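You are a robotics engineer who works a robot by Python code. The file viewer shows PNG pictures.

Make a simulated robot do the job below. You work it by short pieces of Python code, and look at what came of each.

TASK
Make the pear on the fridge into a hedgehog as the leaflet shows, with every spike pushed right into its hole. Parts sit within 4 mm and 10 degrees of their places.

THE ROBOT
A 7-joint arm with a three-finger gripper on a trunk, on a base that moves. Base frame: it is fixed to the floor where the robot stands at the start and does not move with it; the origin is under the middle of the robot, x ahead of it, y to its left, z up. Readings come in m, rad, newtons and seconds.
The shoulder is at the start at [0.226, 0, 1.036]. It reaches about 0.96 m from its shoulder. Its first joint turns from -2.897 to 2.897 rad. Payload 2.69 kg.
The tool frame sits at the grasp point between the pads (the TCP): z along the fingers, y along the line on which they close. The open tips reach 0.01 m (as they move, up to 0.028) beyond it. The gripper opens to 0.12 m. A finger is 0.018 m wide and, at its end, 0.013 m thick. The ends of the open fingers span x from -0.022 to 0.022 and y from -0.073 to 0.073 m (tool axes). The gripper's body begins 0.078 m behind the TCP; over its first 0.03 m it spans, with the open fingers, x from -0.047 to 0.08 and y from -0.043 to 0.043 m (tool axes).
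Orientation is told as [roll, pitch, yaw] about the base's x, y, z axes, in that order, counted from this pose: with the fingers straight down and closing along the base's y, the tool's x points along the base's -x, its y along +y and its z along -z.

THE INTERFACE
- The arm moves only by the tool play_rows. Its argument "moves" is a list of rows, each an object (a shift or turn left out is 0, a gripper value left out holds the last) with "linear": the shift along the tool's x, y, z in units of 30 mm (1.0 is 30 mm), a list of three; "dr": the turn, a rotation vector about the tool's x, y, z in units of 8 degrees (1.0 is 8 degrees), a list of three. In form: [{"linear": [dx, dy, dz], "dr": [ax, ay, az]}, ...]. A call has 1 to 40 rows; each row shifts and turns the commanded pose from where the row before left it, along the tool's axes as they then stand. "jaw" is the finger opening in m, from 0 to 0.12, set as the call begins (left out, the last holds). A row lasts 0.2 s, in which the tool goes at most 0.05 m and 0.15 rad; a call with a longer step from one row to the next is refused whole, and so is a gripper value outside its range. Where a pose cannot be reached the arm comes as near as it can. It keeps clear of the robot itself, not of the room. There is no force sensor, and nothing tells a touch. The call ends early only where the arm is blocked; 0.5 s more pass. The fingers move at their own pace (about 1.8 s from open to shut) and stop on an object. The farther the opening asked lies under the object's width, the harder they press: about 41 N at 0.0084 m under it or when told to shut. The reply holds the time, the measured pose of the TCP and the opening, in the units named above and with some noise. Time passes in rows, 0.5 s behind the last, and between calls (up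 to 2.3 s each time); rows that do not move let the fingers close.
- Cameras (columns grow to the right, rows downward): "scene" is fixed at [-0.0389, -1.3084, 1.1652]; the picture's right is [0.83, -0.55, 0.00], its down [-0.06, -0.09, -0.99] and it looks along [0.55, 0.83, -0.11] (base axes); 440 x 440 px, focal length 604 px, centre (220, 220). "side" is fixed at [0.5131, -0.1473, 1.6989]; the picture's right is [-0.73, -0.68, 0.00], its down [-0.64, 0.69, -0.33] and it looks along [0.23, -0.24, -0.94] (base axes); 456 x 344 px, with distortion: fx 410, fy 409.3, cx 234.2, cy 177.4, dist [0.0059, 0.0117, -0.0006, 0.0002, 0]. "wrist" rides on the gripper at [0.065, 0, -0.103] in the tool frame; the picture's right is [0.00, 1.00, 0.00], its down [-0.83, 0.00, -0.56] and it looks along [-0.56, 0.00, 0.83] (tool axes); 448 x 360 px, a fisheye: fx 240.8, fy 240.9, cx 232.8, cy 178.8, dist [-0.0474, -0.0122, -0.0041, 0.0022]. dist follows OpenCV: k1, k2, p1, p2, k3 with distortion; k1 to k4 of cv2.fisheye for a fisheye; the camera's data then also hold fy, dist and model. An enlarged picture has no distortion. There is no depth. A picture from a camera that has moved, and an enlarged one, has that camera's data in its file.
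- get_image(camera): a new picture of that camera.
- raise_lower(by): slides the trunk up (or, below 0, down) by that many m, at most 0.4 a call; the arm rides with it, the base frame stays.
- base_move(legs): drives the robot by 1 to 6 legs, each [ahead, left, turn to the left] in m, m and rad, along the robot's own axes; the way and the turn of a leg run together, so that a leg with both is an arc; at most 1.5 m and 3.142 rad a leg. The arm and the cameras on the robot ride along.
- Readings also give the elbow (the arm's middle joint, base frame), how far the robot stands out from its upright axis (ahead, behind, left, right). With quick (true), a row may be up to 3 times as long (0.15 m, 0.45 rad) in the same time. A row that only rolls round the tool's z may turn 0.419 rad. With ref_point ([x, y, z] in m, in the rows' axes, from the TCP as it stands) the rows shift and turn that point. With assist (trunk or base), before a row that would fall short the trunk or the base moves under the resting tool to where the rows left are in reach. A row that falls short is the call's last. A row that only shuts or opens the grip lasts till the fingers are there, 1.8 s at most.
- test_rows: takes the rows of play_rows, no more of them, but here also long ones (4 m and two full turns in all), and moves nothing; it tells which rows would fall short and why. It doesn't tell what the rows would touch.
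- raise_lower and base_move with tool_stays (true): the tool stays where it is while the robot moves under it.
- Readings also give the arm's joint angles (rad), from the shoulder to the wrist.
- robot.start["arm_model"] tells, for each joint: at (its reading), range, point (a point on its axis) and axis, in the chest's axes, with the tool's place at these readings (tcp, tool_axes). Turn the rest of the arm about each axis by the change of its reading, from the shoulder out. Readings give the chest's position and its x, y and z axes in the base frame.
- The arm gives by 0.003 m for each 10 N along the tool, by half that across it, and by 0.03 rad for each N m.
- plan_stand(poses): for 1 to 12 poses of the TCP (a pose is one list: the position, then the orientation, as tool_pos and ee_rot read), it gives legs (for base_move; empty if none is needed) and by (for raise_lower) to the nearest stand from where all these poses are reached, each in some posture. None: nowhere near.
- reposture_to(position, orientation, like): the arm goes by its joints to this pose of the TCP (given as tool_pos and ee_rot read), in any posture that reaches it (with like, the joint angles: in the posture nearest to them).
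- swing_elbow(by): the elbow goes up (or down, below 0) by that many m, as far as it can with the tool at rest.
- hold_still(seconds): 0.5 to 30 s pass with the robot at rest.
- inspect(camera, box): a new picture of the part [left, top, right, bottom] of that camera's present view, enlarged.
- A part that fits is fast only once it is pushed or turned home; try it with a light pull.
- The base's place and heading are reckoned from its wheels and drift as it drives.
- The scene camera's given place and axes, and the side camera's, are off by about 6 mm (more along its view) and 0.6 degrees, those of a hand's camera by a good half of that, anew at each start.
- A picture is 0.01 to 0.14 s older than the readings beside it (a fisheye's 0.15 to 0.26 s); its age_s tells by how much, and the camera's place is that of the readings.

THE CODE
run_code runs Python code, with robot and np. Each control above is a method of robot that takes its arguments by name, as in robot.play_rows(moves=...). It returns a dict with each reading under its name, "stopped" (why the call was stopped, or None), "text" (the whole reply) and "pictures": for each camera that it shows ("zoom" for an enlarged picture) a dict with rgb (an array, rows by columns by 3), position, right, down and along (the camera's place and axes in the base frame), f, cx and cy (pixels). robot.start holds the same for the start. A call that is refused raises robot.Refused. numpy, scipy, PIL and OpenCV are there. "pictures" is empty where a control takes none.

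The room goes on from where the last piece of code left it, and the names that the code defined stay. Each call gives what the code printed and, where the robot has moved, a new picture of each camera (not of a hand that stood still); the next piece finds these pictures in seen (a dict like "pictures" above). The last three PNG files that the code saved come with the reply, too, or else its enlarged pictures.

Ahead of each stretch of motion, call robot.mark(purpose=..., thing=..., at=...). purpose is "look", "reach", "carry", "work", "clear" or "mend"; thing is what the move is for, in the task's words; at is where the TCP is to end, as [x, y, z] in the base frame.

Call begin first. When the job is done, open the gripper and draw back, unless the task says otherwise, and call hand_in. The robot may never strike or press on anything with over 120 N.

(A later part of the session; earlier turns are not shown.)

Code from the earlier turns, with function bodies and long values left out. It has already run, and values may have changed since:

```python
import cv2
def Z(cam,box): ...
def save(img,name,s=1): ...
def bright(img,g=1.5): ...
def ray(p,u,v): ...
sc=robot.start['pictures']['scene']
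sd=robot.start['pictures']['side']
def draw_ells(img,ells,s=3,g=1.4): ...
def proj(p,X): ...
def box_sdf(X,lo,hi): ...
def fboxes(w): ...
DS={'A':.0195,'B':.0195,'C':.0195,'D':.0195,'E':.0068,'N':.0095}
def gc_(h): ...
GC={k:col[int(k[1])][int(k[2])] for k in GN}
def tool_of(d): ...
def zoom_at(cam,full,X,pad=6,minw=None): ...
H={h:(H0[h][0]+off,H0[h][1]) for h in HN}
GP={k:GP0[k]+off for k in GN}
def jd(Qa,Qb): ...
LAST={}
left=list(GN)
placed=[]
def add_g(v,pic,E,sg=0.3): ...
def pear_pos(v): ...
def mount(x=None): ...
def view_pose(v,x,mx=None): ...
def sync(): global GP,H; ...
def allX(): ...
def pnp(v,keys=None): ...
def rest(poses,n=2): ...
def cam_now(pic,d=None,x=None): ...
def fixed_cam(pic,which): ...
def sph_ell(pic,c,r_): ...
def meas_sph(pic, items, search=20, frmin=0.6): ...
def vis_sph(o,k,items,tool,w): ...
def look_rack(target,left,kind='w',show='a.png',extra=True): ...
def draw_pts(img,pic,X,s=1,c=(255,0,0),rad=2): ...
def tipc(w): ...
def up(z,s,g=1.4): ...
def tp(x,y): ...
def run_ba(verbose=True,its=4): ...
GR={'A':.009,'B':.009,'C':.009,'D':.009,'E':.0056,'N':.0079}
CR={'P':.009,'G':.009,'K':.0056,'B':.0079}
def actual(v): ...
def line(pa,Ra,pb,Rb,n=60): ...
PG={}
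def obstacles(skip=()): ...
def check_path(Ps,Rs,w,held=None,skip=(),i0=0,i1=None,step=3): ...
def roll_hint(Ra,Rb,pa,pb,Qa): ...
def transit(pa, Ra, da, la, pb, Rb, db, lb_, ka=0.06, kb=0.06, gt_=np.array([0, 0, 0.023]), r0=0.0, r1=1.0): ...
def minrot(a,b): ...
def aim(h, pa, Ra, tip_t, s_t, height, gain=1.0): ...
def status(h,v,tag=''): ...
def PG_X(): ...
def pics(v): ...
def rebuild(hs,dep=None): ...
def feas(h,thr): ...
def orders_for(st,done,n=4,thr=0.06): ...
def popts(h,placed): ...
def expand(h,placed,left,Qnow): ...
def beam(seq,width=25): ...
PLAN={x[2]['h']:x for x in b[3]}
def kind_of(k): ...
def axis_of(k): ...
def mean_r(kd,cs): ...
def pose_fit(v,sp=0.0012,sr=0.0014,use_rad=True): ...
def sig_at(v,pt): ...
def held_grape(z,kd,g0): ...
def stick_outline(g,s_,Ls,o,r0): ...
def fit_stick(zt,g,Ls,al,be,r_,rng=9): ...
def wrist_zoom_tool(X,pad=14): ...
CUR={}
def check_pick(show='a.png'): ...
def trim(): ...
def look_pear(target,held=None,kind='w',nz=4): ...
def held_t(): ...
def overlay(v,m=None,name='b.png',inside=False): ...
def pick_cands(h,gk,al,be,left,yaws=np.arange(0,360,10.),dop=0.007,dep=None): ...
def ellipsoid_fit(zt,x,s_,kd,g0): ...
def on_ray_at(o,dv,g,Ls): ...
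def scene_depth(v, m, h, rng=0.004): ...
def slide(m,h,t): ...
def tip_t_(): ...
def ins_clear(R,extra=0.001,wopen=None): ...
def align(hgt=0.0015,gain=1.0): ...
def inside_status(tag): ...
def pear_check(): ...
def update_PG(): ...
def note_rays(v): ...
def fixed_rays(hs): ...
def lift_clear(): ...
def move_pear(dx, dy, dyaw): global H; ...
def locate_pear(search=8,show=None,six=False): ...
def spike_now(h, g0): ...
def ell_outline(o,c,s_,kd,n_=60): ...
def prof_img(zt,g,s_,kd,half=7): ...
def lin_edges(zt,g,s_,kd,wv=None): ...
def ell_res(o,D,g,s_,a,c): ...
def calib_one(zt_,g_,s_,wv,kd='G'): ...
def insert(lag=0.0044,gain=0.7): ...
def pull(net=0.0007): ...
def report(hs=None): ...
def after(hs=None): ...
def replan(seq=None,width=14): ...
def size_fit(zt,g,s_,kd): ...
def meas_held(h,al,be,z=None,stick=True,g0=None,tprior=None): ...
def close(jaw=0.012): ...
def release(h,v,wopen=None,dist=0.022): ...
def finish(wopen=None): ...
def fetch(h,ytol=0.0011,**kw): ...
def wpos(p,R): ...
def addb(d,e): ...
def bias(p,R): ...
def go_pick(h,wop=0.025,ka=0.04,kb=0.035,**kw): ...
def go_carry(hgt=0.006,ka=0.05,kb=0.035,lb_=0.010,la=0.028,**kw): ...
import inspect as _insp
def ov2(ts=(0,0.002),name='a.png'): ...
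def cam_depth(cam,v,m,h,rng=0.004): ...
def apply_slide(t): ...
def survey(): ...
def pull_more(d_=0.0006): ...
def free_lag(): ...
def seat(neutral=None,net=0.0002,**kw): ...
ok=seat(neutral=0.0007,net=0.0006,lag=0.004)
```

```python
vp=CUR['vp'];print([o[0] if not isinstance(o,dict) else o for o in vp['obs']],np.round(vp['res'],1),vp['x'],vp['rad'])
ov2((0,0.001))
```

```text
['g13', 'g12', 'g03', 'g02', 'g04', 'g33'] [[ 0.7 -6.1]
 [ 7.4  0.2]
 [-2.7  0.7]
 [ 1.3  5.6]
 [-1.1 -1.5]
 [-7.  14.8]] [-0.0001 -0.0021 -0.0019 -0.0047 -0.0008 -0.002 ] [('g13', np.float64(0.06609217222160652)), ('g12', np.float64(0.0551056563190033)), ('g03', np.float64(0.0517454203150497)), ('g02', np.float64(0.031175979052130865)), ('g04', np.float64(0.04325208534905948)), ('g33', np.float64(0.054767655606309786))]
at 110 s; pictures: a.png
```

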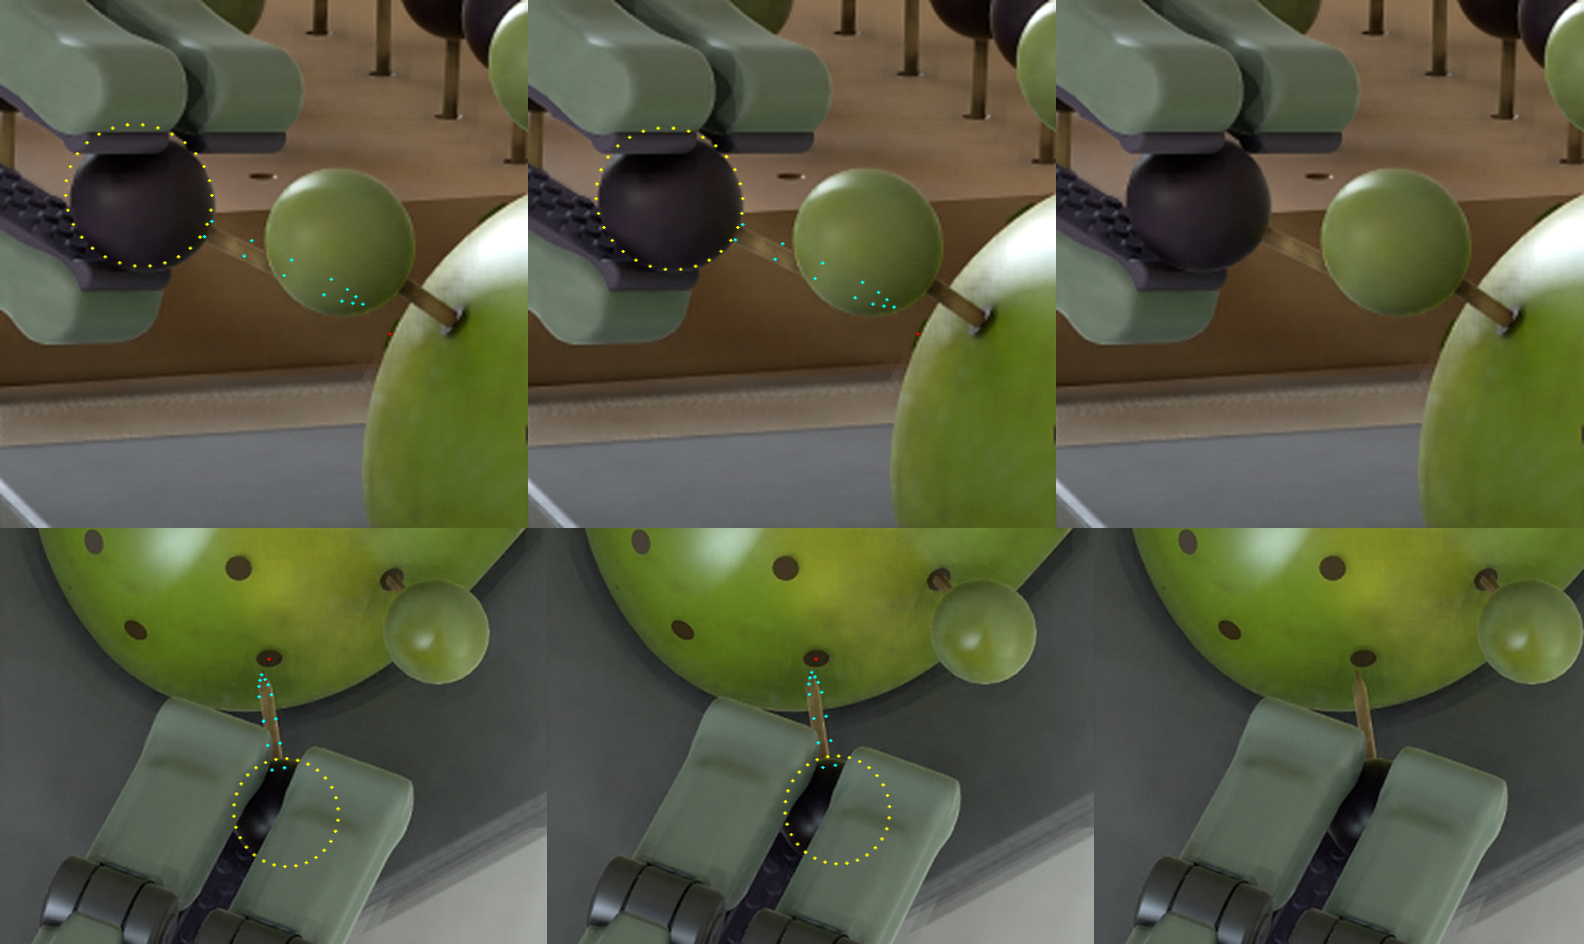

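```python
apply_slide(0.0007)
def rack_check(show='a.png'):
    pa,Ra=tool_of(LAST['d']);items={k:(GP[k],CR[GC[k]]*1.01) for k in left};out={};ims=[]
    for cam,full in (('side',sd),('scene',sc)):
        fc=fixed_cam(full,cam);o=fc['position']
        todo=[k for k in left if vis_sph(GP[k]+(o-GP[k])*0.2,k,items,(pa,Ra),LAST['d']['gripper_width'])>0.75]
        while todo:
            u0=proj(fc,GP[todo[0]])[0];grp=[k for k in todo if np.abs(proj(fc,GP[k])[0]-u0).max()<50]
            z=zoom_at(cam,fc,np.array([GP[k] for k in grp]),pad=10,minw=74);zc=fixed_cam(z,cam)
            E=meas_sph(zc,{k:items[k] for k in grp},search=8,frmin=0.6);ims.append(cv2.resize(draw_ells(z['rgb'],E,s=1,g=1.3),(400,400)));todo=[k for k in todo if k not in grp]
            for k,x in E.items():
                o_,dv=ray(zc,*x[:2]);e=o_+dv*((GP[k]-o_)@dv)-GP[k];out.setdefault(k,{})[cam]=(o_,dv,e)
    for k in out: print(k,GC[k],np.round(GP[k],4),{c:np.round(r[2]*1000,2).tolist() for c,r in out[k].items()})
    if show: save(np.hstack(ims),show)
    return out
RC=rack_check()
```

```text
held g [-0.87  0.43 25.42] al,be [29.  -1.8]  tip height 4.54 lateral(tool) [ 1.29  1.47 -0.6 ] |2.05| angle 3.6
g01 P [ 0.6428 -0.1961  0.8978] {'side': [0.7, 0.35, 0.09]}
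g02 K [ 0.653  -0.1636  0.8822] {'side': [0.35, 0.39, 0.05]}
g03 B [ 0.6633 -0.1316  0.8846] {'side': [0.24, -0.43, 0.04]}
g10 P [ 0.6703 -0.2404  0.8979] {'side': [0.04, -0.79, 0.1]}
g12 P [ 0.691  -0.176   0.8979] {'side': [0.02, -1.06, 0.05]}
g21 G [ 0.7184 -0.2207  0.898 ] {'side': [0.17, -0.71, 0.11]}
g22 G [ 0.7288 -0.1884  0.8979] {'side': [0.75, 0.62, 0.17]}
g31 P [ 0.7563 -0.2328  0.8979] {'side': [-0.08, -0.81, 0.07]}
g04 K [ 0.6738 -0.0992  0.8821] {'side': [0.37, 0.09, 0.08]}
g23 P [ 0.7392 -0.1562  0.898 ] {'side': [1.13, 1.02, 0.31]}
g30 P [ 0.7458 -0.2649  0.8979] {'side': [0.58, 0.71, 0.06], 'scene': [0.29, -0.21, -0.01]}
g32 G [ 0.7665 -0.2005  0.8979] {'side': [1.09, 1.19, 0.26]}
g33 P [ 0.7769 -0.1685  0.8979] {'side': [1.01, 1.02, 0.3]}
at 110 s; pictures: a.png
```

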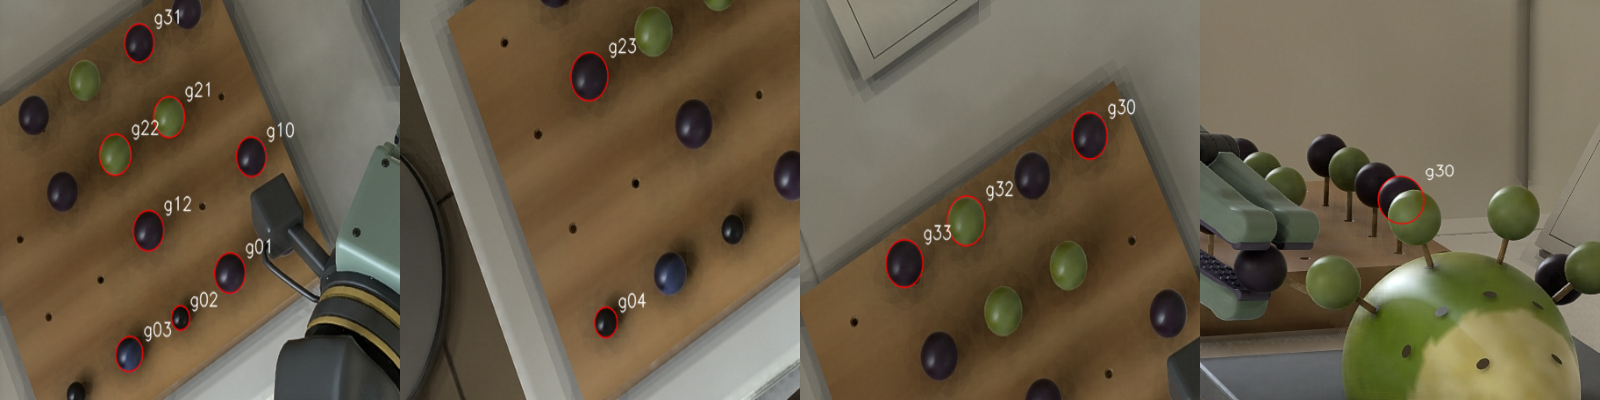

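```python
GP0={k:np.array(v_) for k,v_ in GP.items()}
def rack_update(quiet=True):
    pa,Ra=tool_of(LAST['d']);items={k:(GP[k],CR[GC[k]]*1.01) for k in left};fc=fixed_cam(sd,'side');o=fc['position'];ch={}
    todo=[k for k in left if vis_sph(GP[k]+(o-GP[k])*0.2,k,items,(pa,Ra),LAST['d']['gripper_width'])>0.75]
    while todo:
        u0=proj(fc,GP[todo[0]])[0];grp=[k for k in todo if np.abs(proj(fc,GP[k])[0]-u0).max()<36]
        z=zoom_at('side',fc,np.array([GP[k] for k in grp]),pad=10,minw=74);zc=fixed_cam(z,'side')
        E=meas_sph(zc,{k:items[k] for k in grp},search=6,frmin=0.7);todo=[k for k in todo if k not in grp]
        for k,x in E.items():
            o_,dv=ray(zc,*x[:2]);q_=o_+dv*(GP[k][2]-o_[2])/dv[2]
            if np.linalg.norm(q_-GP0[k])<0.0025: ch[k]=np.round((q_-GP[k])[:2]*1000,1).tolist();GP[k]=q_
    print(' rack:',ch if not quiet else {k:v_ for k,v_ in ch.items() if np.hypot(*v_)>0.35},'unseen',[k for k in left if k not in ch])
rack_update(False)
CUR['al'],CUR['be']=np.arctan2(CUR['s'][0],CUR['s'][2]),np.arcsin(CUR['s'][1])
align()
```

```text
rack: {'g01': [0.8, 0.4], 'g02': [0.4, 0.4], 'g10': [0.1, -0.8], 'g21': [0.3, -0.8], 'g03': [0.4, -0.4], 'g04': [0.3, 0.0], 'g12': [0.1, -1.1], 'g22': [0.9, 0.5], 'g23': [1.1, 1.0], 'g30': [0.6, 0.7], 'g31': [-0.1, -0.9], 'g32': [1.2, 1.2], 'g33': [1.1, 1.0]} unseen ['g00']
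 clearance when in {'fing-grape': (-3.4, 17), 'fing-env': (9.1, 17), 'body': (19.9, 17)}
t 111.2 rows 6 stop None err(mm) [ 1.8 -0.8  0.4] rot(mrad) [ 4.2 -0.6 -2.7] w 17.3 q [-1.48  1.06  1.36  2.01  0.97  1.17 -0.78] chest [ 0.0635 -0.3464  1.0371]
 g moved [-0.12 -0.07  0.14] size-prior 0.71  | scene 0.3 vis 18 q 1.24 sens 0.20 | side 0.2 vis 15 q 1.24 sens 0.73 -> slide 0.00
 held g [-0.99  0.36 25.56] al,be [29.2 -1.7]  tip height 0.93 lateral(tool) [-0.07 -1.32 -0.  ] |1.32| angle 0.1
 marks 9 of 9 maxres 2.2 sig 0.27 act-cmd [ 1.45 -1.04  0.59]
at 111 s; pictures: scene, wrist, side, b.png
```

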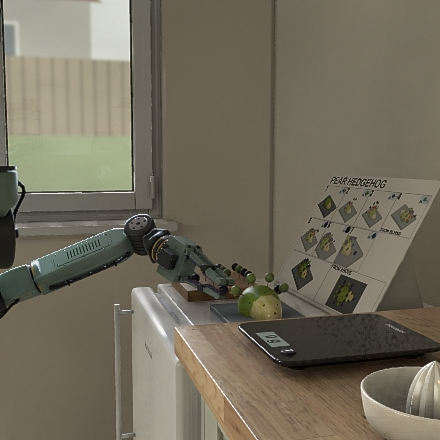

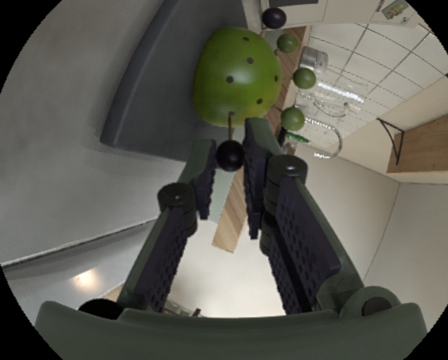

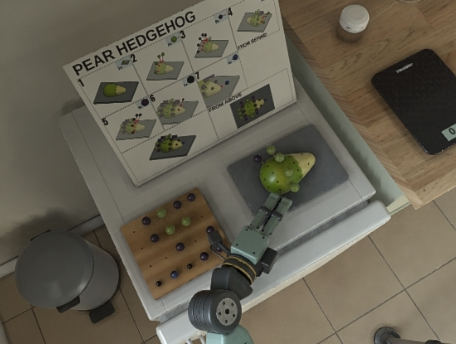

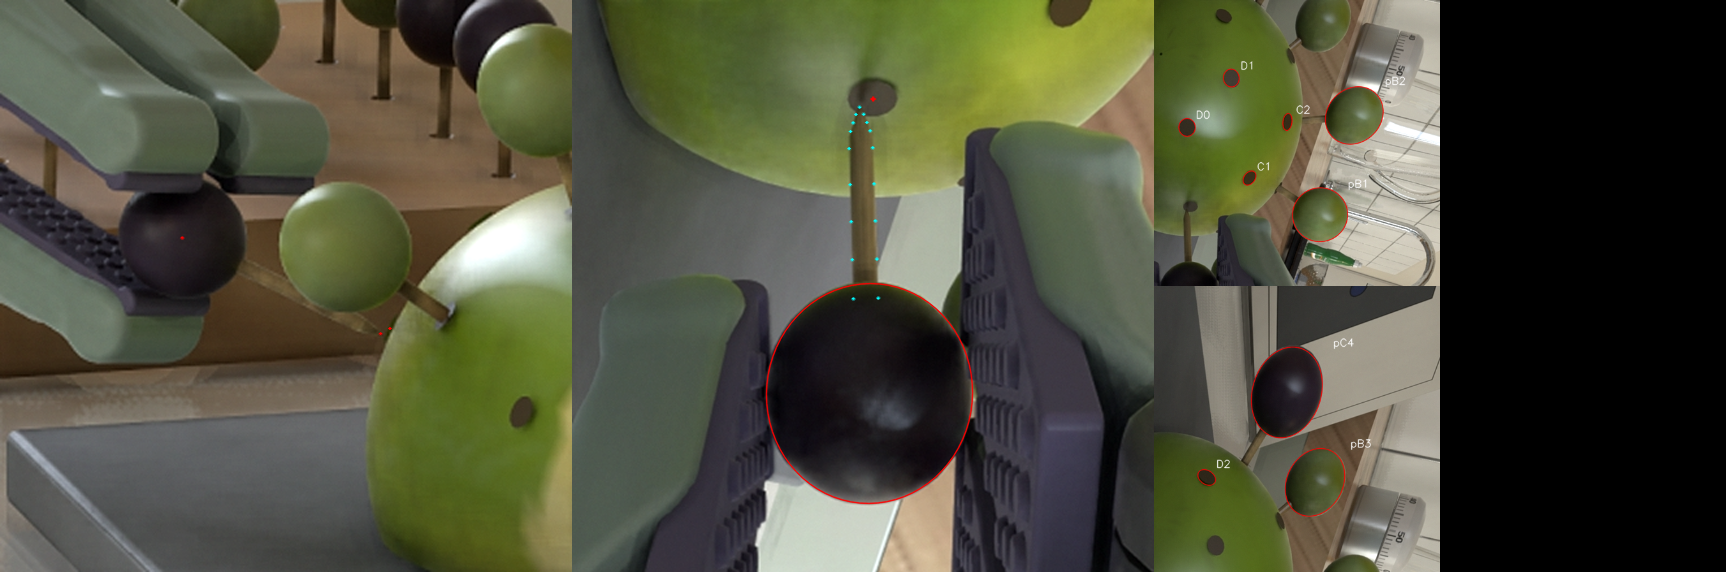

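```python
pa,Ra=actual(CUR['v']);print(ins_clear(Ra));c,pk,pl=PLAN['C0'];print(pl['par'],pl.keys());print(Ra);print(pl['R'])
print({k:np.round((PG[k]-(H['C0'][0]+H['C0'][1]*0.018))@Ra*1000+CUR['g']*1000,1) for k in placed})
```

```text
{'fing-grape': (-2.4, 17), 'fing-env': (9.1, 17), 'body': (20.8, 17)}
(270.0, 25.0, 0.0) dict_keys(['h', 'par', 'p', 'R', 'Q', 'm', 'cl', 'ce', 'q'])
[[ 0.9497  0.245   0.195 ]
 [ 0.2599 -0.2694 -0.9273]
 [-0.1746  0.9313 -0.3196]]
[[ 0.9291  0.2651  0.258 ]
 [ 0.3312 -0.2857 -0.8993]
 [-0.1647  0.9209 -0.3532]]
{'B1': array([ 0.4, 45.3, 55.4]), 'B0': array([-19.9,  16.3,  48.3]), 'B2': array([29.6, 56.5, 73. ]), 'B3': array([56.8, 46.3, 93.6]), 'C4': array([76.7, 30.3, 71.2])}
at 111 s; pictures: none, as the robot has not moved
```

```python
def who(p,R,w):
    bx=fboxes(w)+[(np.array([-.047,-.043,-.155]),np.array([.04,.043,-.078])),(np.array([.05,-.02,-.135]),np.array([.098,.02,-.085]))];out=[]
    for k,c,r_ in [(k,GP[k],CR[GC[k]]+0.0004) for k in left]+[(h,PG.get(h,gc_(h)),GR[h[0]]+0.0004) for h in placed]:
        y=(c-p)@R
        for j,(lo,hi) in enumerate(bx): out.append((round(float(box_sdf(y[None],lo,hi)[0]-r_)*1000,1),k,j,np.round(y*1000,1).tolist()))
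    return sorted(out)[:3]
n=H['C0'][1];print('now',who(pa,Ra,0.0173));print('in',who(H['C0'][0]+n*0.017-Ra@CUR['g'],Ra,0.0173))
cb=np.array([[x,y,z] for x in (.05,.098) for y in (-.02,.02) for z in (-.135,-.085)]);X=pa+cb@Ra.T;ims=[]
for cam,full in (('side',sd),('scene',sc)):
    z=zoom_at(cam,fixed_cam(full,cam),np.vstack([X,[GP['g00'],GP['g10']]]),pad=12);zc=fixed_cam(z,cam);im=up(z,1.8,1.6);draw_pts(im,zc,X,1.8,rad=3);draw_pts(im,zc,np.array([GP[k] for k in ('g00','g10','g01')]),1.8,c=(0,255,255),rad=3);ims.append(cv2.resize(im,(800,800)))
save(np.hstack(ims),'a.png')
```

```text
now [(-3.1, 'g10', 5, [99.2, -26.2, -86.9]), (9.5, 'g00', 5, [66.5, -38.9, -106.2]), (15.7, 'g01', 5, [85.6, -45.1, -134.3])]
in [(-2.4, 'g10', 5, [91.3, -27.0, -100.9]), (9.2, 'g00', 4, [58.6, -39.7, -120.3]), (10.3, 'g00', 5, [58.6, -39.7, -120.3])]
at 111 s; pictures: a.png
```

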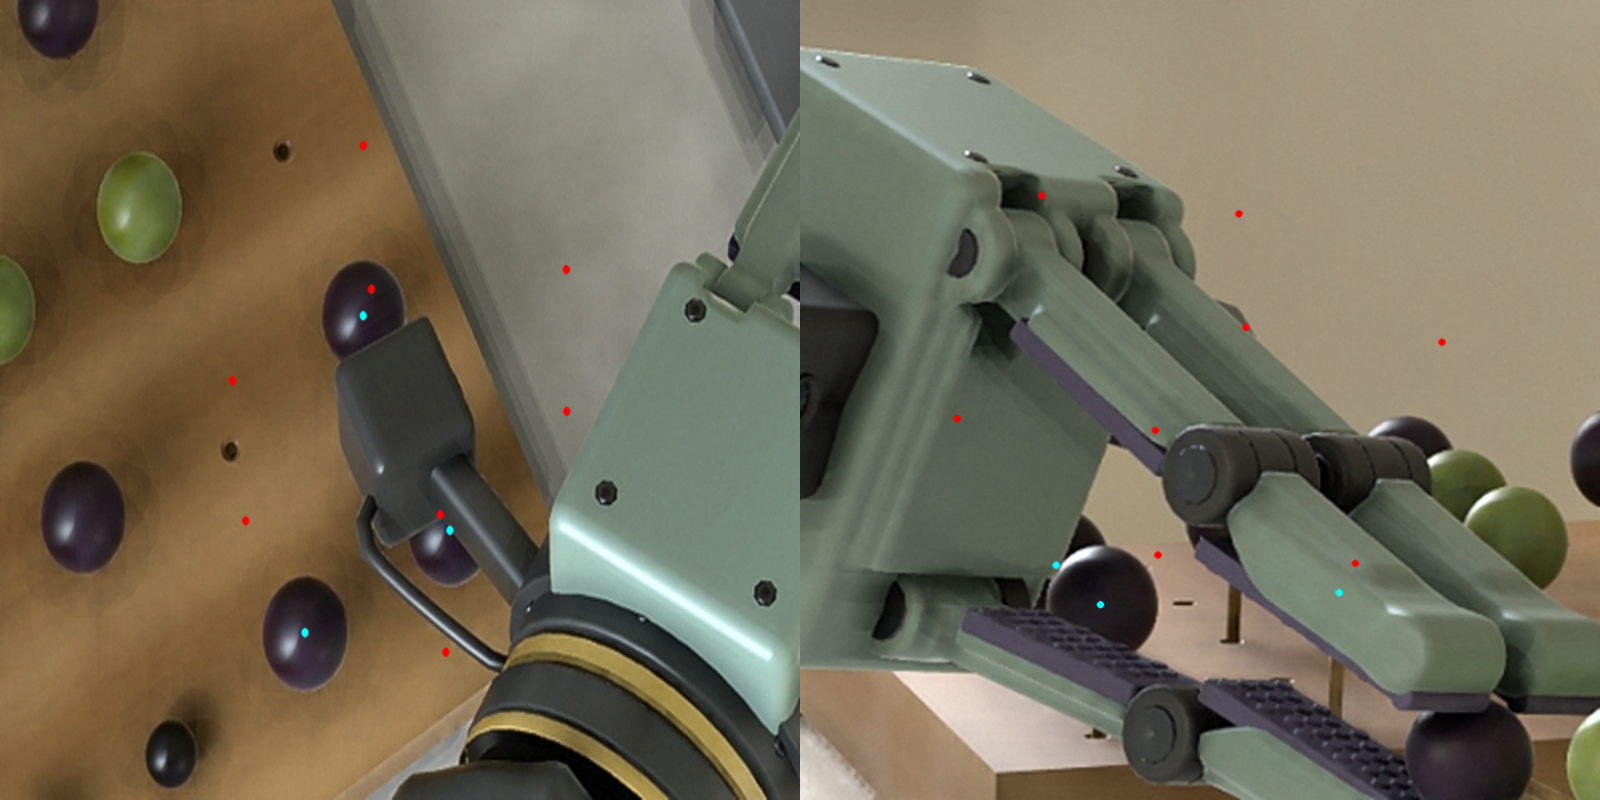

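```python
_,mR=mount();mp,_=mount()
def cambox(hw=0.011,d0=0.0,d1=0.024):
    return np.array([mp+mR@[x,y,-z] for x in (-hw,hw) for y in (-hw,hw) for z in (d0,d1)])
cb=cambox();X=pa+cb@Ra.T;print(np.round(cb*1000,1))
z=zoom_at('side',fixed_cam(sd,'side'),X,pad=14);zc=fixed_cam(z,'side');im=up(z,2.4,1.8);draw_pts(im,zc,X,2.4,rad=3);save(im,'a.png')
```

```text
[[  73.2  -10.4  -91. ]
 [  86.4  -10.6 -111.1]
 [  54.8  -10.4 -103.1]
 [  68.   -10.5 -123.1]
 [  73.3   11.6  -91.1]
 [  86.5   11.4 -111.1]
 [  54.9   11.6 -103.2]
 [  68.1   11.5 -123.2]]
at 111 s; pictures: a.png
```

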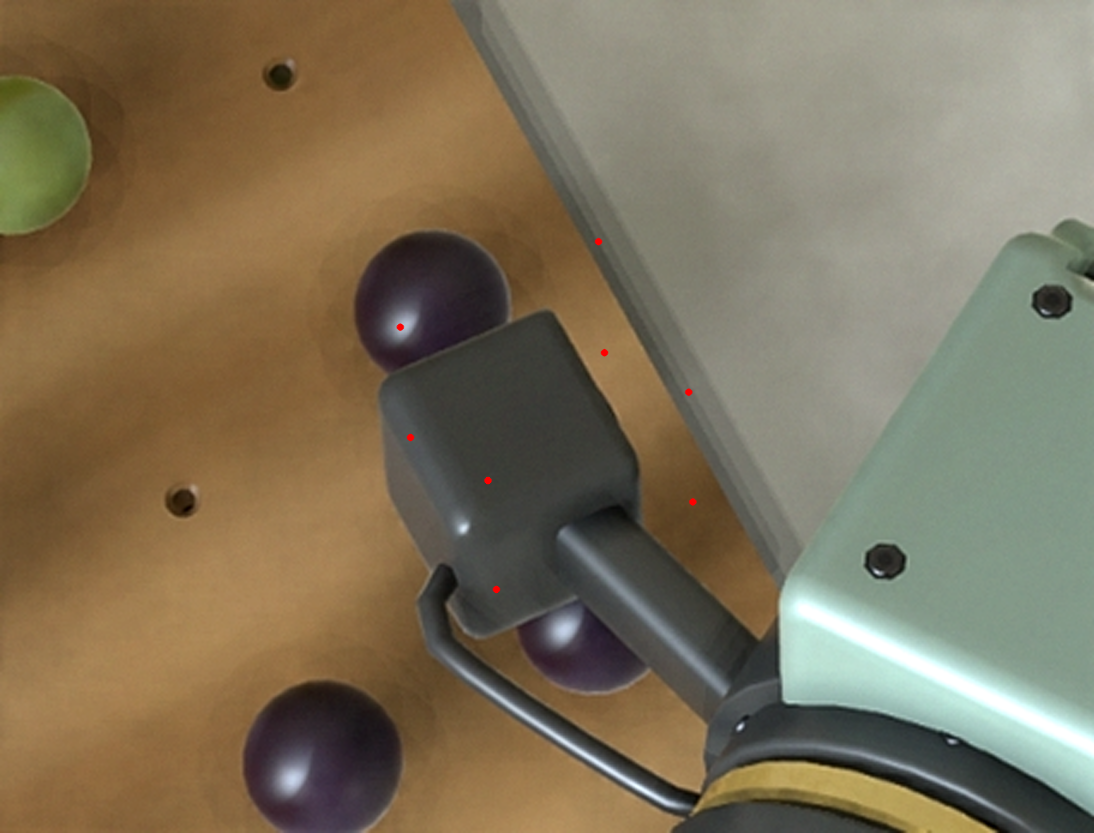

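```python
SRC={}
def patch(name,old,new):
    s=SRC.get(name) or _insp.getsource(globals()[name]);assert old in s,name;s=s.replace(old,new);SRC[name]=s;exec(s,globals())
patch('check_path',"(np.array([.05,-.02,-.135]),np.array([.098,.02,-.085]))","(np.array([.052,-.013,-.137]),np.array([.096,.013,-.092]))")
patch('who',"(np.array([.05,-.02,-.135]),np.array([.098,.02,-.085]))","(np.array([.052,-.013,-.137]),np.array([.096,.013,-.092]))")
patch('seat',"pull(net)<0.0005","pull(net)<0.00035")
print(ins_clear(Ra))
ok=seat(lag=0.004);print(ok)
```

```text
{'fing-grape': (4.6, 17), 'fing-env': (9.1, 17), 'body': (20.8, 17)}
 clearance when in {'fing-grape': (4.5, 17), 'fing-env': (9.1, 17), 'body': (20.7, 17)} free lag -1.36
t 113.3 rows 10 stop None err(mm) [-1.1  0.8  1.8] rot(mrad) [ 1.1  0.1 -4.9] w 17.3 q [-1.44  1.06  1.37  1.99  0.99  1.15 -0.78] chest [ 0.0618 -0.3461  1.0365]
 pressed: grape height 17.11 (ray 17.67) lateral 0.89 | hand 17.14 cmd 14.87 lag 2.27 | slip [-0.1  0.1  0.1] marks 8 maxres 2.8 sig 0.29
 pear shift [-0.01 -0.01  0.18] +- [0.04 0.04 0.66] n 26 side 17 maxres 1.0
 neutral -1.17
t 114.2 rows 4 stop None err(mm) [ 0.6 -2.   0.3] rot(mrad) [ 3.8 -2.3 -1.3] w 17.3 q [-1.44  1.06  1.38  2.    0.99  1.14 -0.78] chest [ 0.0624 -0.3453  1.036 ]
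 pulled: grape height 17.25 (ray 17.92) lateral 1.05 | hand 17.28 cmd 18.51 lag -1.23 | slip [-0.1  0.1  0.1] marks 8 maxres 2.4 sig 0.29
 spike moved by 0.25
True
at 114 s; pictures: scene, wrist, side, c.png
```

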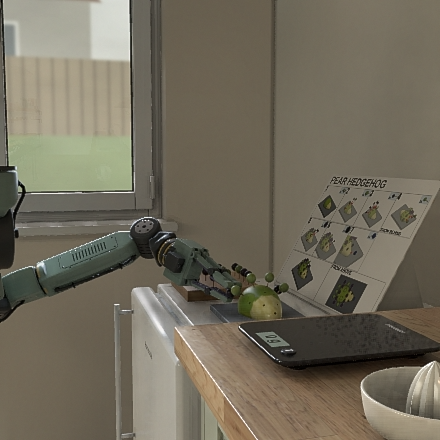

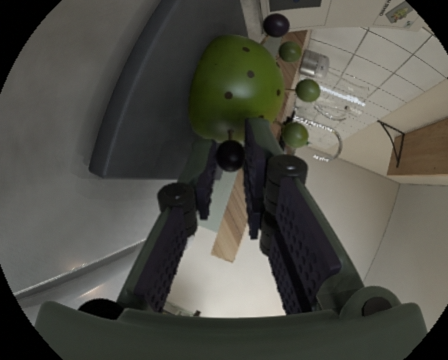

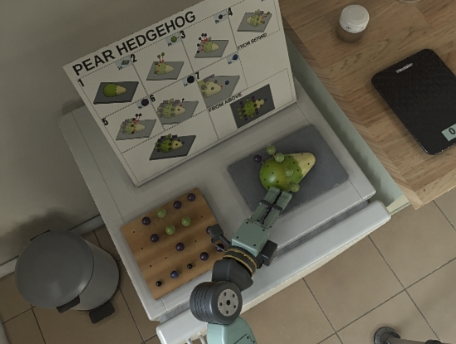

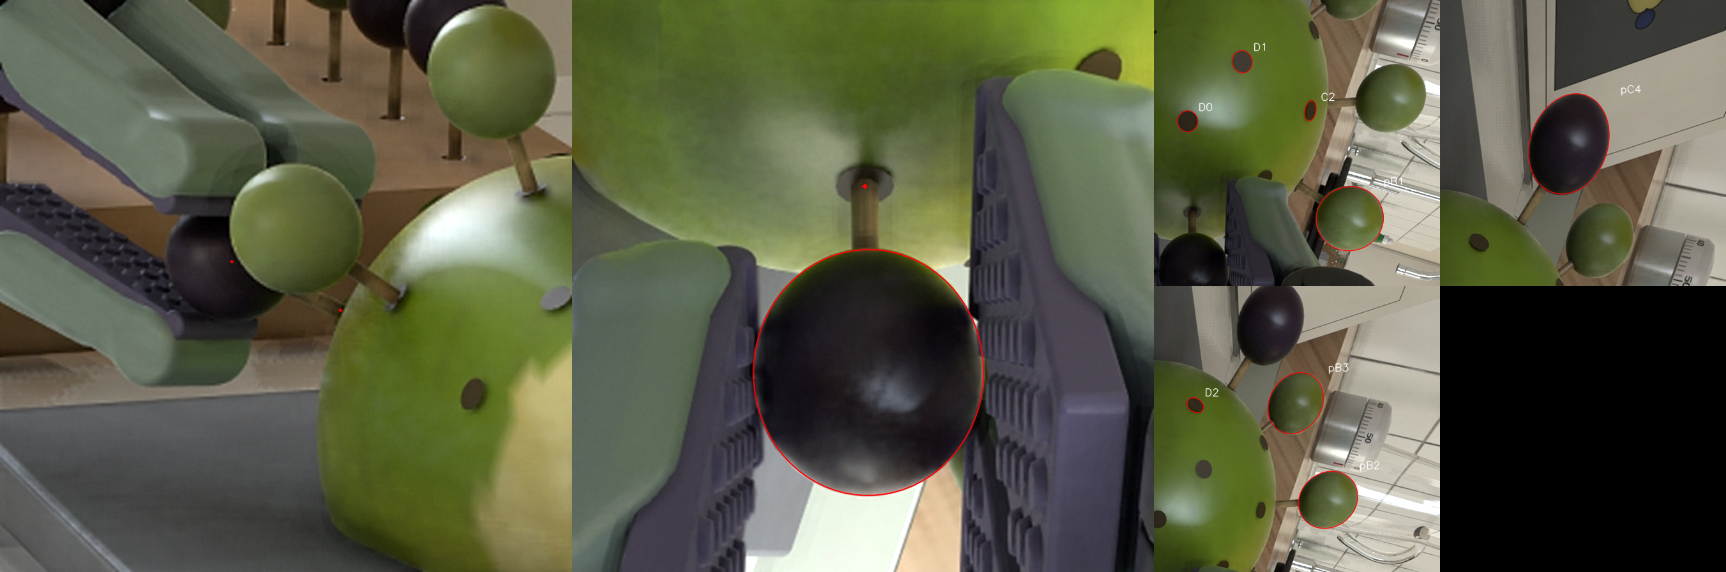

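```python
print(LAST['d'].get('text') if 'text' in LAST['d'] else LAST['d'].keys())
print({k:v_ for k,v_ in LAST['d'].items() if k not in('pictures','text')})
a=Z('scene',[0,200,220,420]);b=Z('side',[150,200,330,344]);save(np.hstack([cv2.resize(bright(a['rgb']),(760,760)),cv2.resize(bright(b['rgb']),(950,760))]),'a.png')
```

```text
dict_keys(['stopped', 'time', 'tool_pos', 'ee_rot', 'gripper_width', 'joint angles', 'elbow', "joints allow a turn about the tool's z of", 'trunk travel left (down, up)', 'robot x, y, heading', 'stands out', 'chest position', 'chest axes', 'cmd'])
{'stopped': None, 'time': 114.2, 'tool_pos': array([ 0.6091, -0.3667,  0.9065]), 'ee_rot': array([ 1.243, -0.174, -2.873]), 'gripper_width': 0.0173, 'joint angles': array([-1.443,  1.058,  1.375,  1.998,  0.99 ,  1.143, -0.784]), 'elbow': array([ 0.237 , -0.0357,  0.8655]), "joints allow a turn about the tool's z of": array([ 3.84 , -3.491]), 'trunk travel left (down, up)': array([-0.613,  0.   ]), 'robot x, y, heading': array([-0.0626, -0.3489, -0.003 ]), 'stands out': array([0.733, 0.306, 0.387, 0.306]), 'chest position': array([ 0.0624, -0.3453,  1.036 ]), 'chest axes': array([[ 1.    , -0.0007,  0.    ],
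       [ 0.0007,  1.    ,  0.    ],
       [ 0.    ,  0.    ,  1.    ]]), 'cmd': (array([ 0.6085, -0.3647,  0.9062]), array([[ 0.9489,  0.2459,  0.198 ],
       [ 0.2619, -0.2631, -0.9285],
       [-0.1763,  0.9329, -0.3141]]))}
at 114 s; pictures: a.png
```

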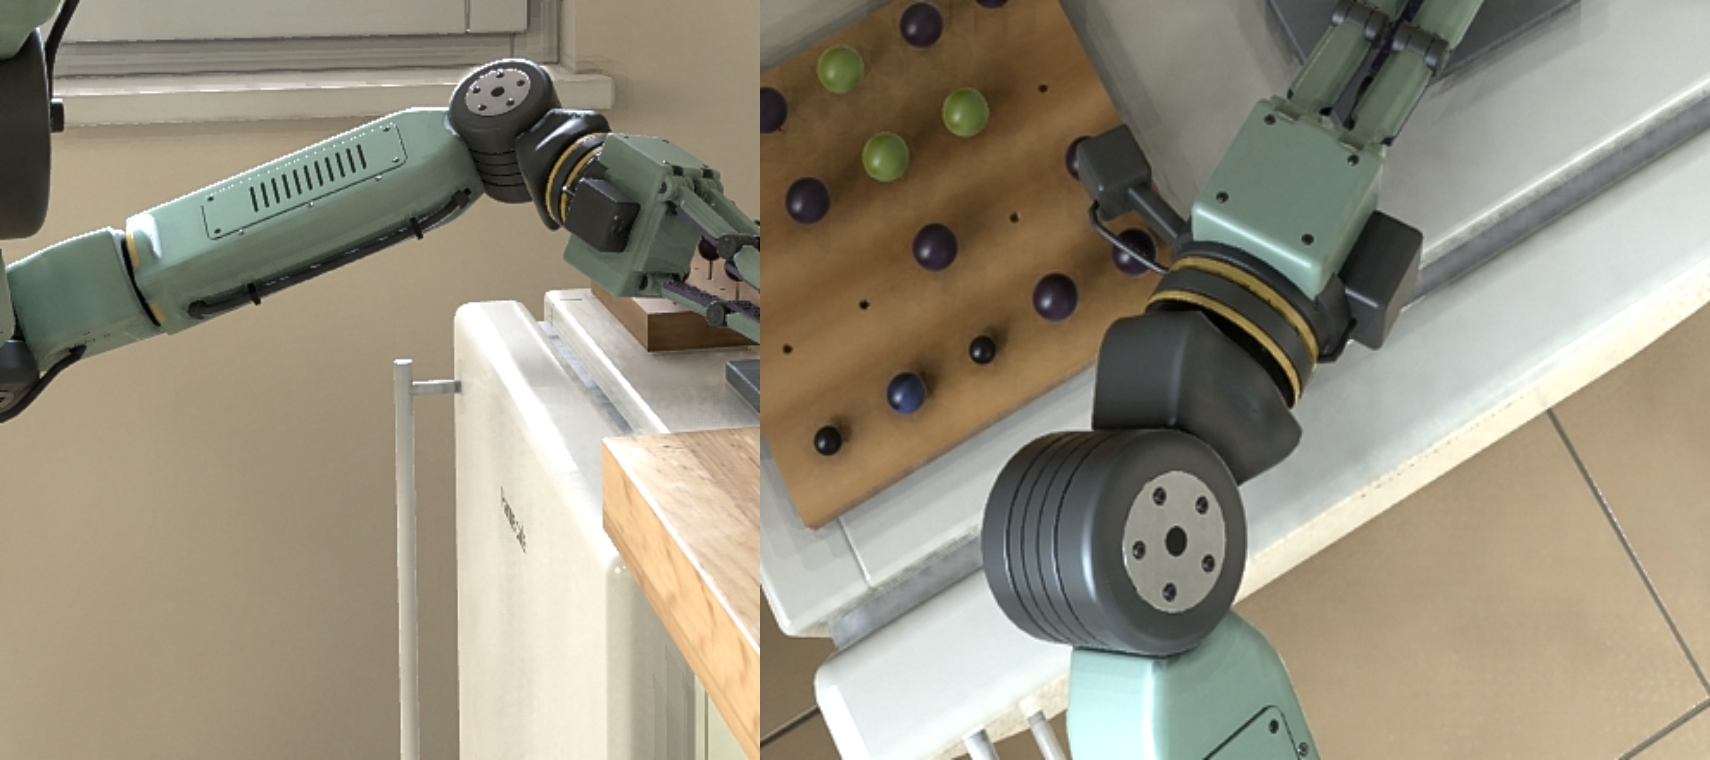

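```python
patch('go_carry',";CUR['s']=s_\n",";s_=s_-((GP[CUR['gk']]-GP0[CUR['gk']])@CUR['Ra'])/Ls;s_/=np.linalg.norm(s_);CUR['s']=s_\n")
finish(); rack_update(); e=fetch('C1')
```

```text
release open 25.0 f 0.00 {'fing-grape': (4.2, 9), 'fing-env': (9.4, 0), 'body': (15.9, 21)} own 3.1
t 115.9 rows 5 stop None err(mm) [-0.9 -1.6 -0.1] rot(mrad) [ 3.8 -2.3 -1.3] w 25.0 q [-1.47  1.07  1.35  1.98  0.96  1.18 -0.77] chest [ 0.0623 -0.3452  1.036 ]
 rack: {} unseen ['g00']
C1 g01 reach {'fing-grape': (5.2, 257), 'fing-env': (11.6, 257), 'body': (14.9, 0)} bias [ 0.1 -1.9 -0.1]
t 119.7 rows 18 stop None err(mm) [-1.2 -0.5 -1.9] rot(mrad) [-1.8  2.6 -4.6] w 25.0 q [-1.32  1.88  1.56  1.7   1.03  1.39 -2.14] chest [ 0.063  -0.3463  1.0366]
 grape in tool [-0.78  0.3  21.72] +-0.10 n 9 maxres 5.0 act-cmd [ 0.14 -1.34 -1.55]
 pear shift [-0.   -0.01  0.06] +- [0.04 0.04 0.65] n 27 side 18 maxres 1.1
  C0 height 17.69 sag -0.03 side -0.21 rays 3
t 120.8 rows 1 stop None err(mm) [-1.3 -0.5 -1.9] rot(mrad) [ 0.2  3.  -4.6] w 17.1 q [-1.32  1.89  1.56  1.7   1.03  1.4  -2.14] chest [ 0.0631 -0.3463  1.0366]
 closed: g by plane [-0.8   0.32 21.72] size-plane 3.39
C1 carry {'fing-grape': (11.3, 9), 'fing-env': (20.3, 9), 'body': (46.2, 257), 'spike-grape': (17.1, 9), 'spike-env(mid)': (25.5, 210)} expect [15.4 -2. ] bias [ 0.7 -1.1  0.3]
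t 123.3 rows 12 stop None err(mm) [-0.3 -2.2  1.1] rot(mrad) [-0.8 -3.3  2.9] w 17.1 q [-1.5   1.63  1.48  2.2   1.02  0.71 -2.5 ] chest [ 0.0628 -0.3453  1.0356]
 g moved [-0.09 -0.03  0.28] size-prior 1.15  | scene 0.8 vis 24 q 1.46 sens 0.53 | side None vis 2 q 0.00 sens 0.00 -> slide 0.51
 held g [-1.13  0.28 22.45] al,be [18.1 -2.2]  tip height 5.77 lateral(tool) [-0.85 -0.71  0.21] |1.12| angle 2.7
 marks 6 of 6 maxres 1.5 sig 0.29 act-cmd [ 0.48 -2.53  1.67]
at 123 s; pictures: scene, wrist, side, a.png, b.png
```

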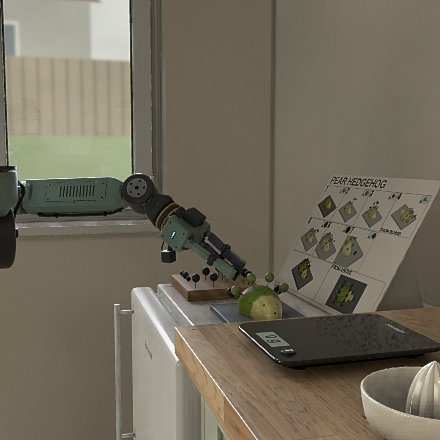

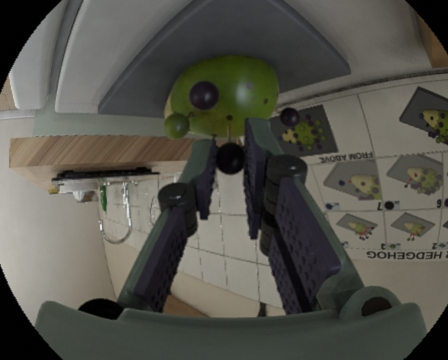

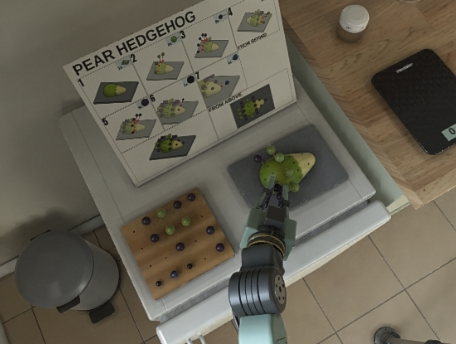

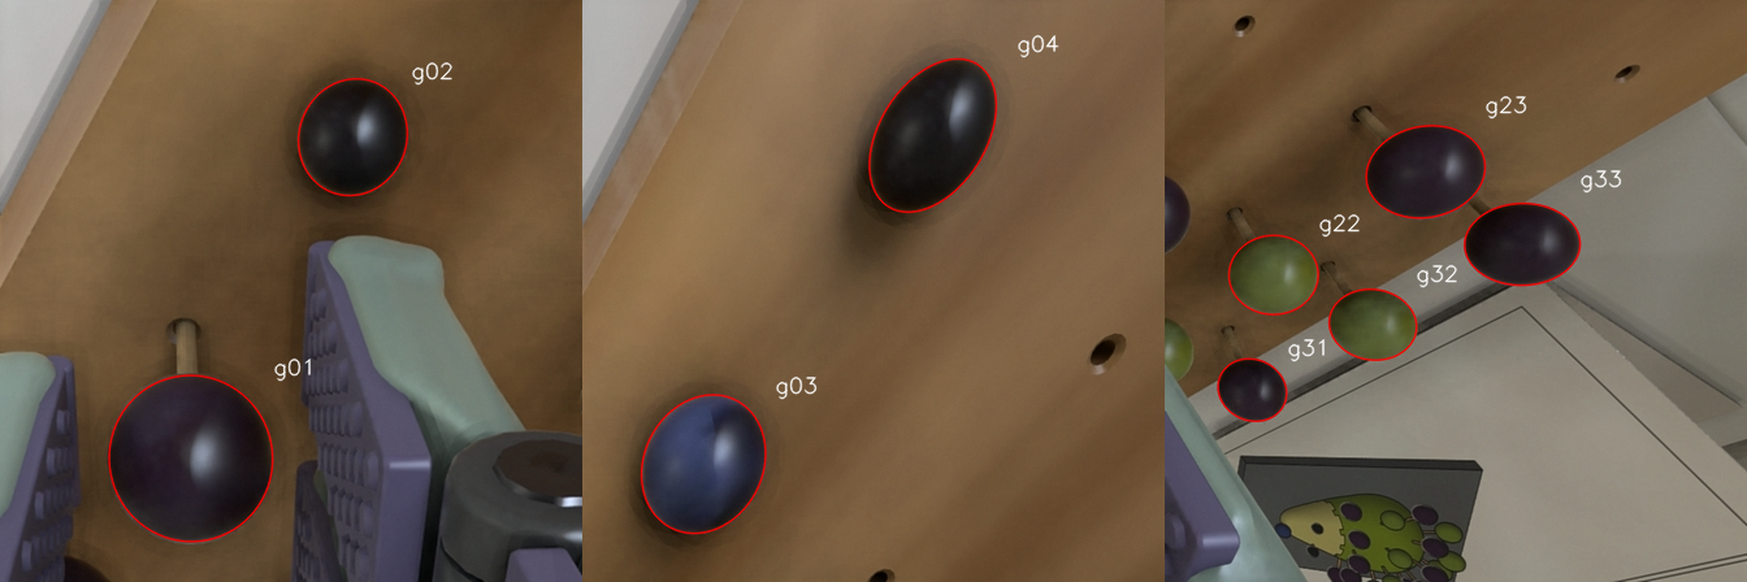

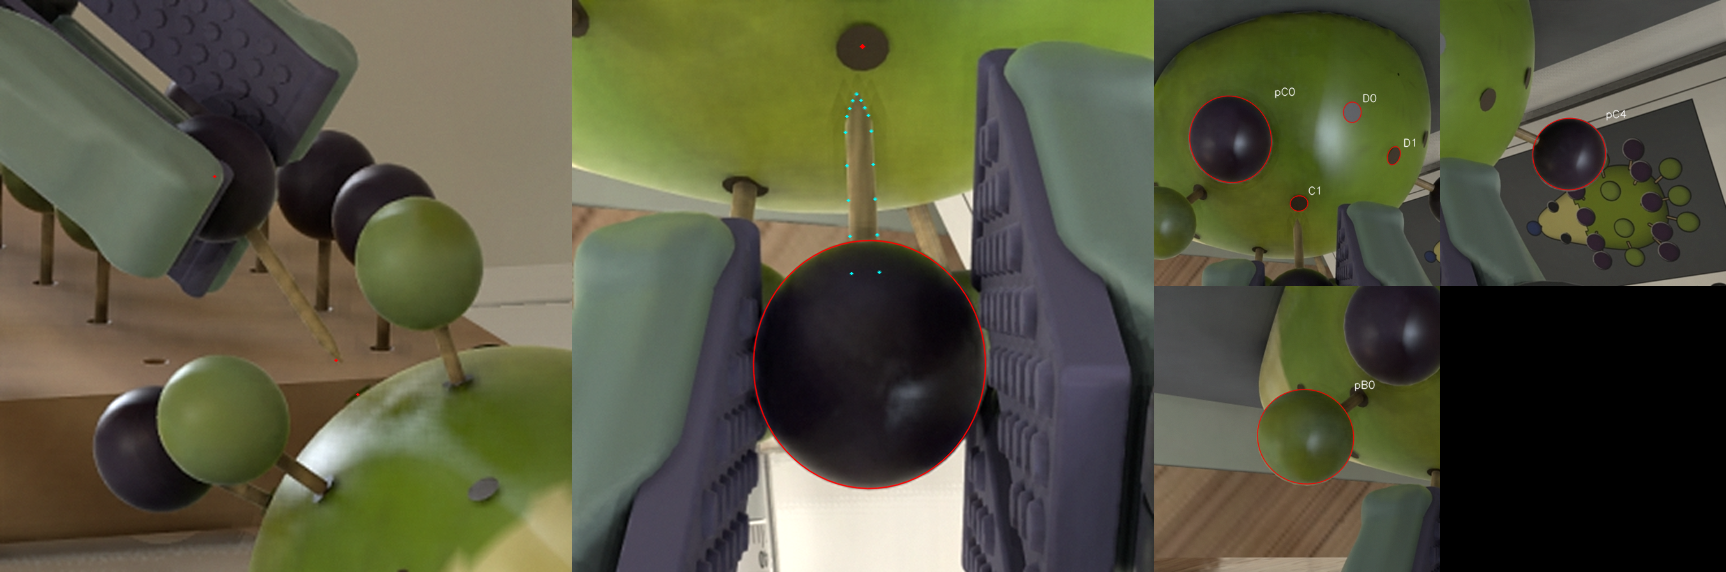

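```python
ok=seat(lag=0.0042,gain=0.8);print(ok)
```

```text
clearance when in {'fing-grape': (4.8, 17), 'fing-env': (10.2, 17), 'body': (28.9, 17)} free lag -0.31
t 125.8 rows 12 stop None err(mm) [-0.8  0.2  4.3] rot(mrad) [-2.2 -2.6 -3.2] w 17.1 q [-1.48  1.59  1.53  2.2   1.05  0.66 -2.47] chest [ 0.0615 -0.3467  1.0362]
 pressed: grape height 17.16 (ray 16.69) lateral 0.78 | hand 17.48 cmd 13.98 lag 3.50 | slip [-0.2  0.   0.4] marks 5 maxres 2.0 sig 0.25
 pear shift [ 0.   -0.01  0.18] +- [0.05 0.04 0.79] n 24 side 14 maxres 0.9
 neutral -0.48
t 126.7 rows 4 stop None err(mm) [ 0.5 -2.2  1.2] rot(mrad) [-0.3 -2.  -2.2] w 17.1 q [-1.48  1.59  1.53  2.2   1.04  0.66 -2.47] chest [ 0.0624 -0.3466  1.0353]
 pulled: grape height 17.34 (ray 16.63) lateral 0.78 | hand 17.59 cmd 18.17 lag -0.57 | slip [ 0.  -0.3  0.2] marks 5 maxres 1.7 sig 0.25
 spike moved by -0.06
True
at 127 s; pictures: scene, wrist, side, c.png
```

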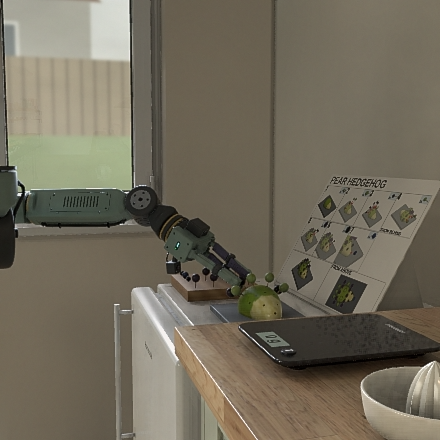

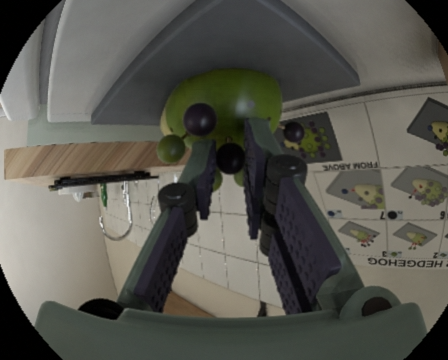

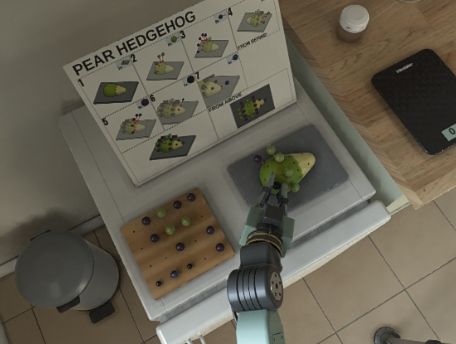

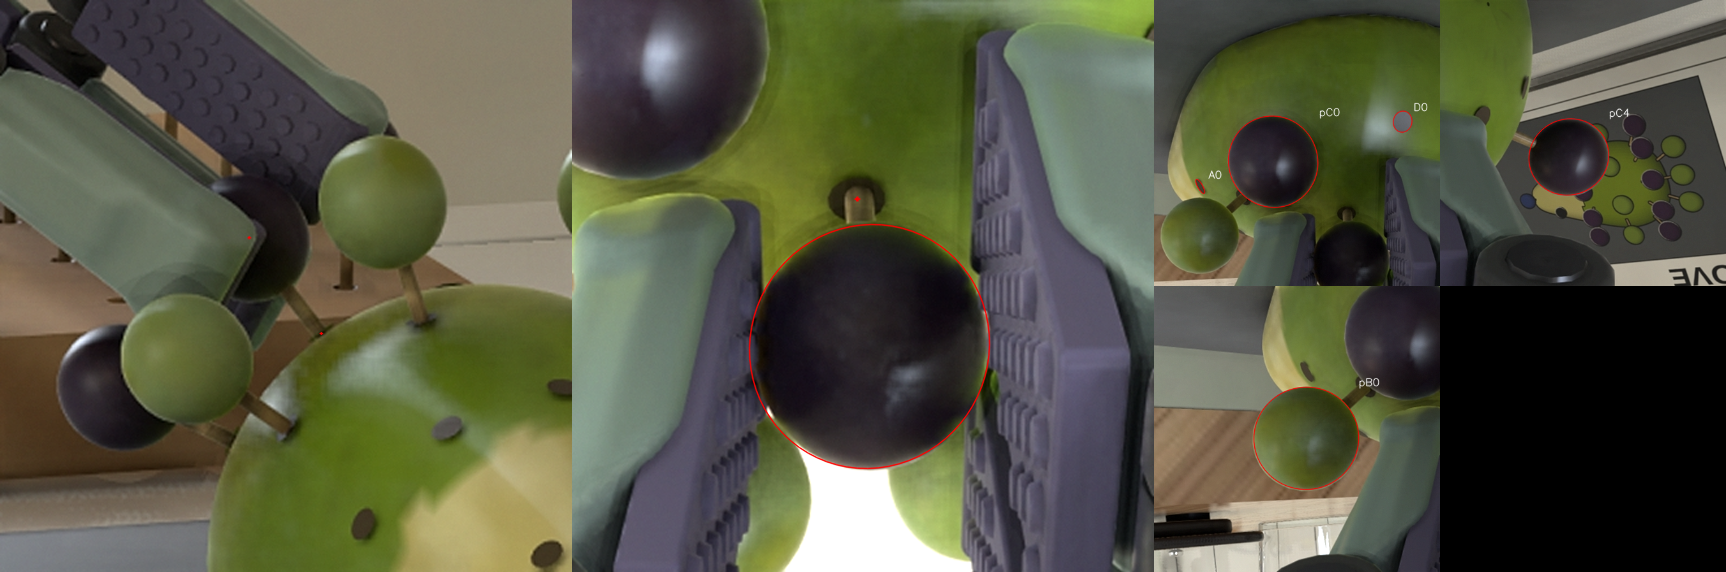

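```python
finish(); rack_update(); e=fetch('C2')
```

```text
release open 25.0 f 0.00 {'fing-grape': (3.8, 0), 'fing-env': (11.8, 0), 'body': (27.9, 0)} own 3.5
t 128.3 rows 5 stop None err(mm) [-0.5 -0.9 -2. ] rot(mrad) [-0.7 -3.8 -0.6] w 25.1 q [-1.53  1.57  1.49  2.2   1.02  0.72 -2.44] chest [ 0.0633 -0.3472  1.0383]
 rack: {'g00': [0.5, -0.8]} unseen []
C2 g10 reach {'fing-grape': (11.6, 0), 'fing-env': (6.2, 257), 'body': (39.3, 0)} bias [ 0.3 -1.8 -0.2]
t 130.6 rows 11 stop None err(mm) [ 0.2 -2.3 -1.1] rot(mrad) [ 0.8 -5.8 -3.8] w 25.1 q [-1.35  1.93  1.61  1.81  0.96  1.09 -2.67] chest [ 0.0621 -0.3466  1.0364]
 grape in tool [ 0.56  0.48 21.7 ] +-0.08 n 7 maxres 5.1 act-cmd [ 0.87 -2.59 -1.16]
 pear shift [ 0.01 -0.01 -0.03] +- [0.04 0.04 0.66] n 28 side 18 maxres 1.0
  C1 height 17.92 sag 0.38 side -0.21 rays 3
t 131.4 rows 1 stop None err(mm) [ 0.5 -2.3 -1. ] rot(mrad) [ 4.   1.  -3.1] w 17.1 q [-1.34  1.93  1.61  1.8   0.96  1.09 -2.67] chest [ 0.0622 -0.3467  1.0364]
 closed: g by plane [ 1.06  0.41 21.47] size-plane 2.42
C2 carry {'fing-grape': (16.9, 9), 'fing-env': (15.3, 9), 'body': (69.8, 257), 'spike-grape': (17.9, 243), 'spike-env(mid)': (24.6, 210)} expect [27.2  6. ] bias [ 0.3 -1.7 -0.3]
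t 133.9 rows 11 stop None err(mm) [ 0.8 -0.4  1. ] rot(mrad) [ 2.8 -2.6 -0.1] w 17.1 q [-1.16  1.71  1.49  1.72  0.67  1.18 -2.55] chest [ 0.0622 -0.3467  1.0364]
 g moved [0.   0.01 0.37] size-prior 1.29  | scene 1.0 vis 11 q 1.45 sens 0.60 | side None vis 0 q 0.00 sens 0.00 -> slide 0.60
 held g [ 0.78  0.42 22.37] al,be [26.1  6.4]  tip height 5.88 lateral(tool) [ 0.37  1.34 -0.34] |1.43| angle 1.2
 marks 9 of 9 maxres 2.1 sig 0.23 act-cmd [ 0.56  0.34 -0.63]
at 134 s; pictures: scene, wrist, side, a.png, b.png
```

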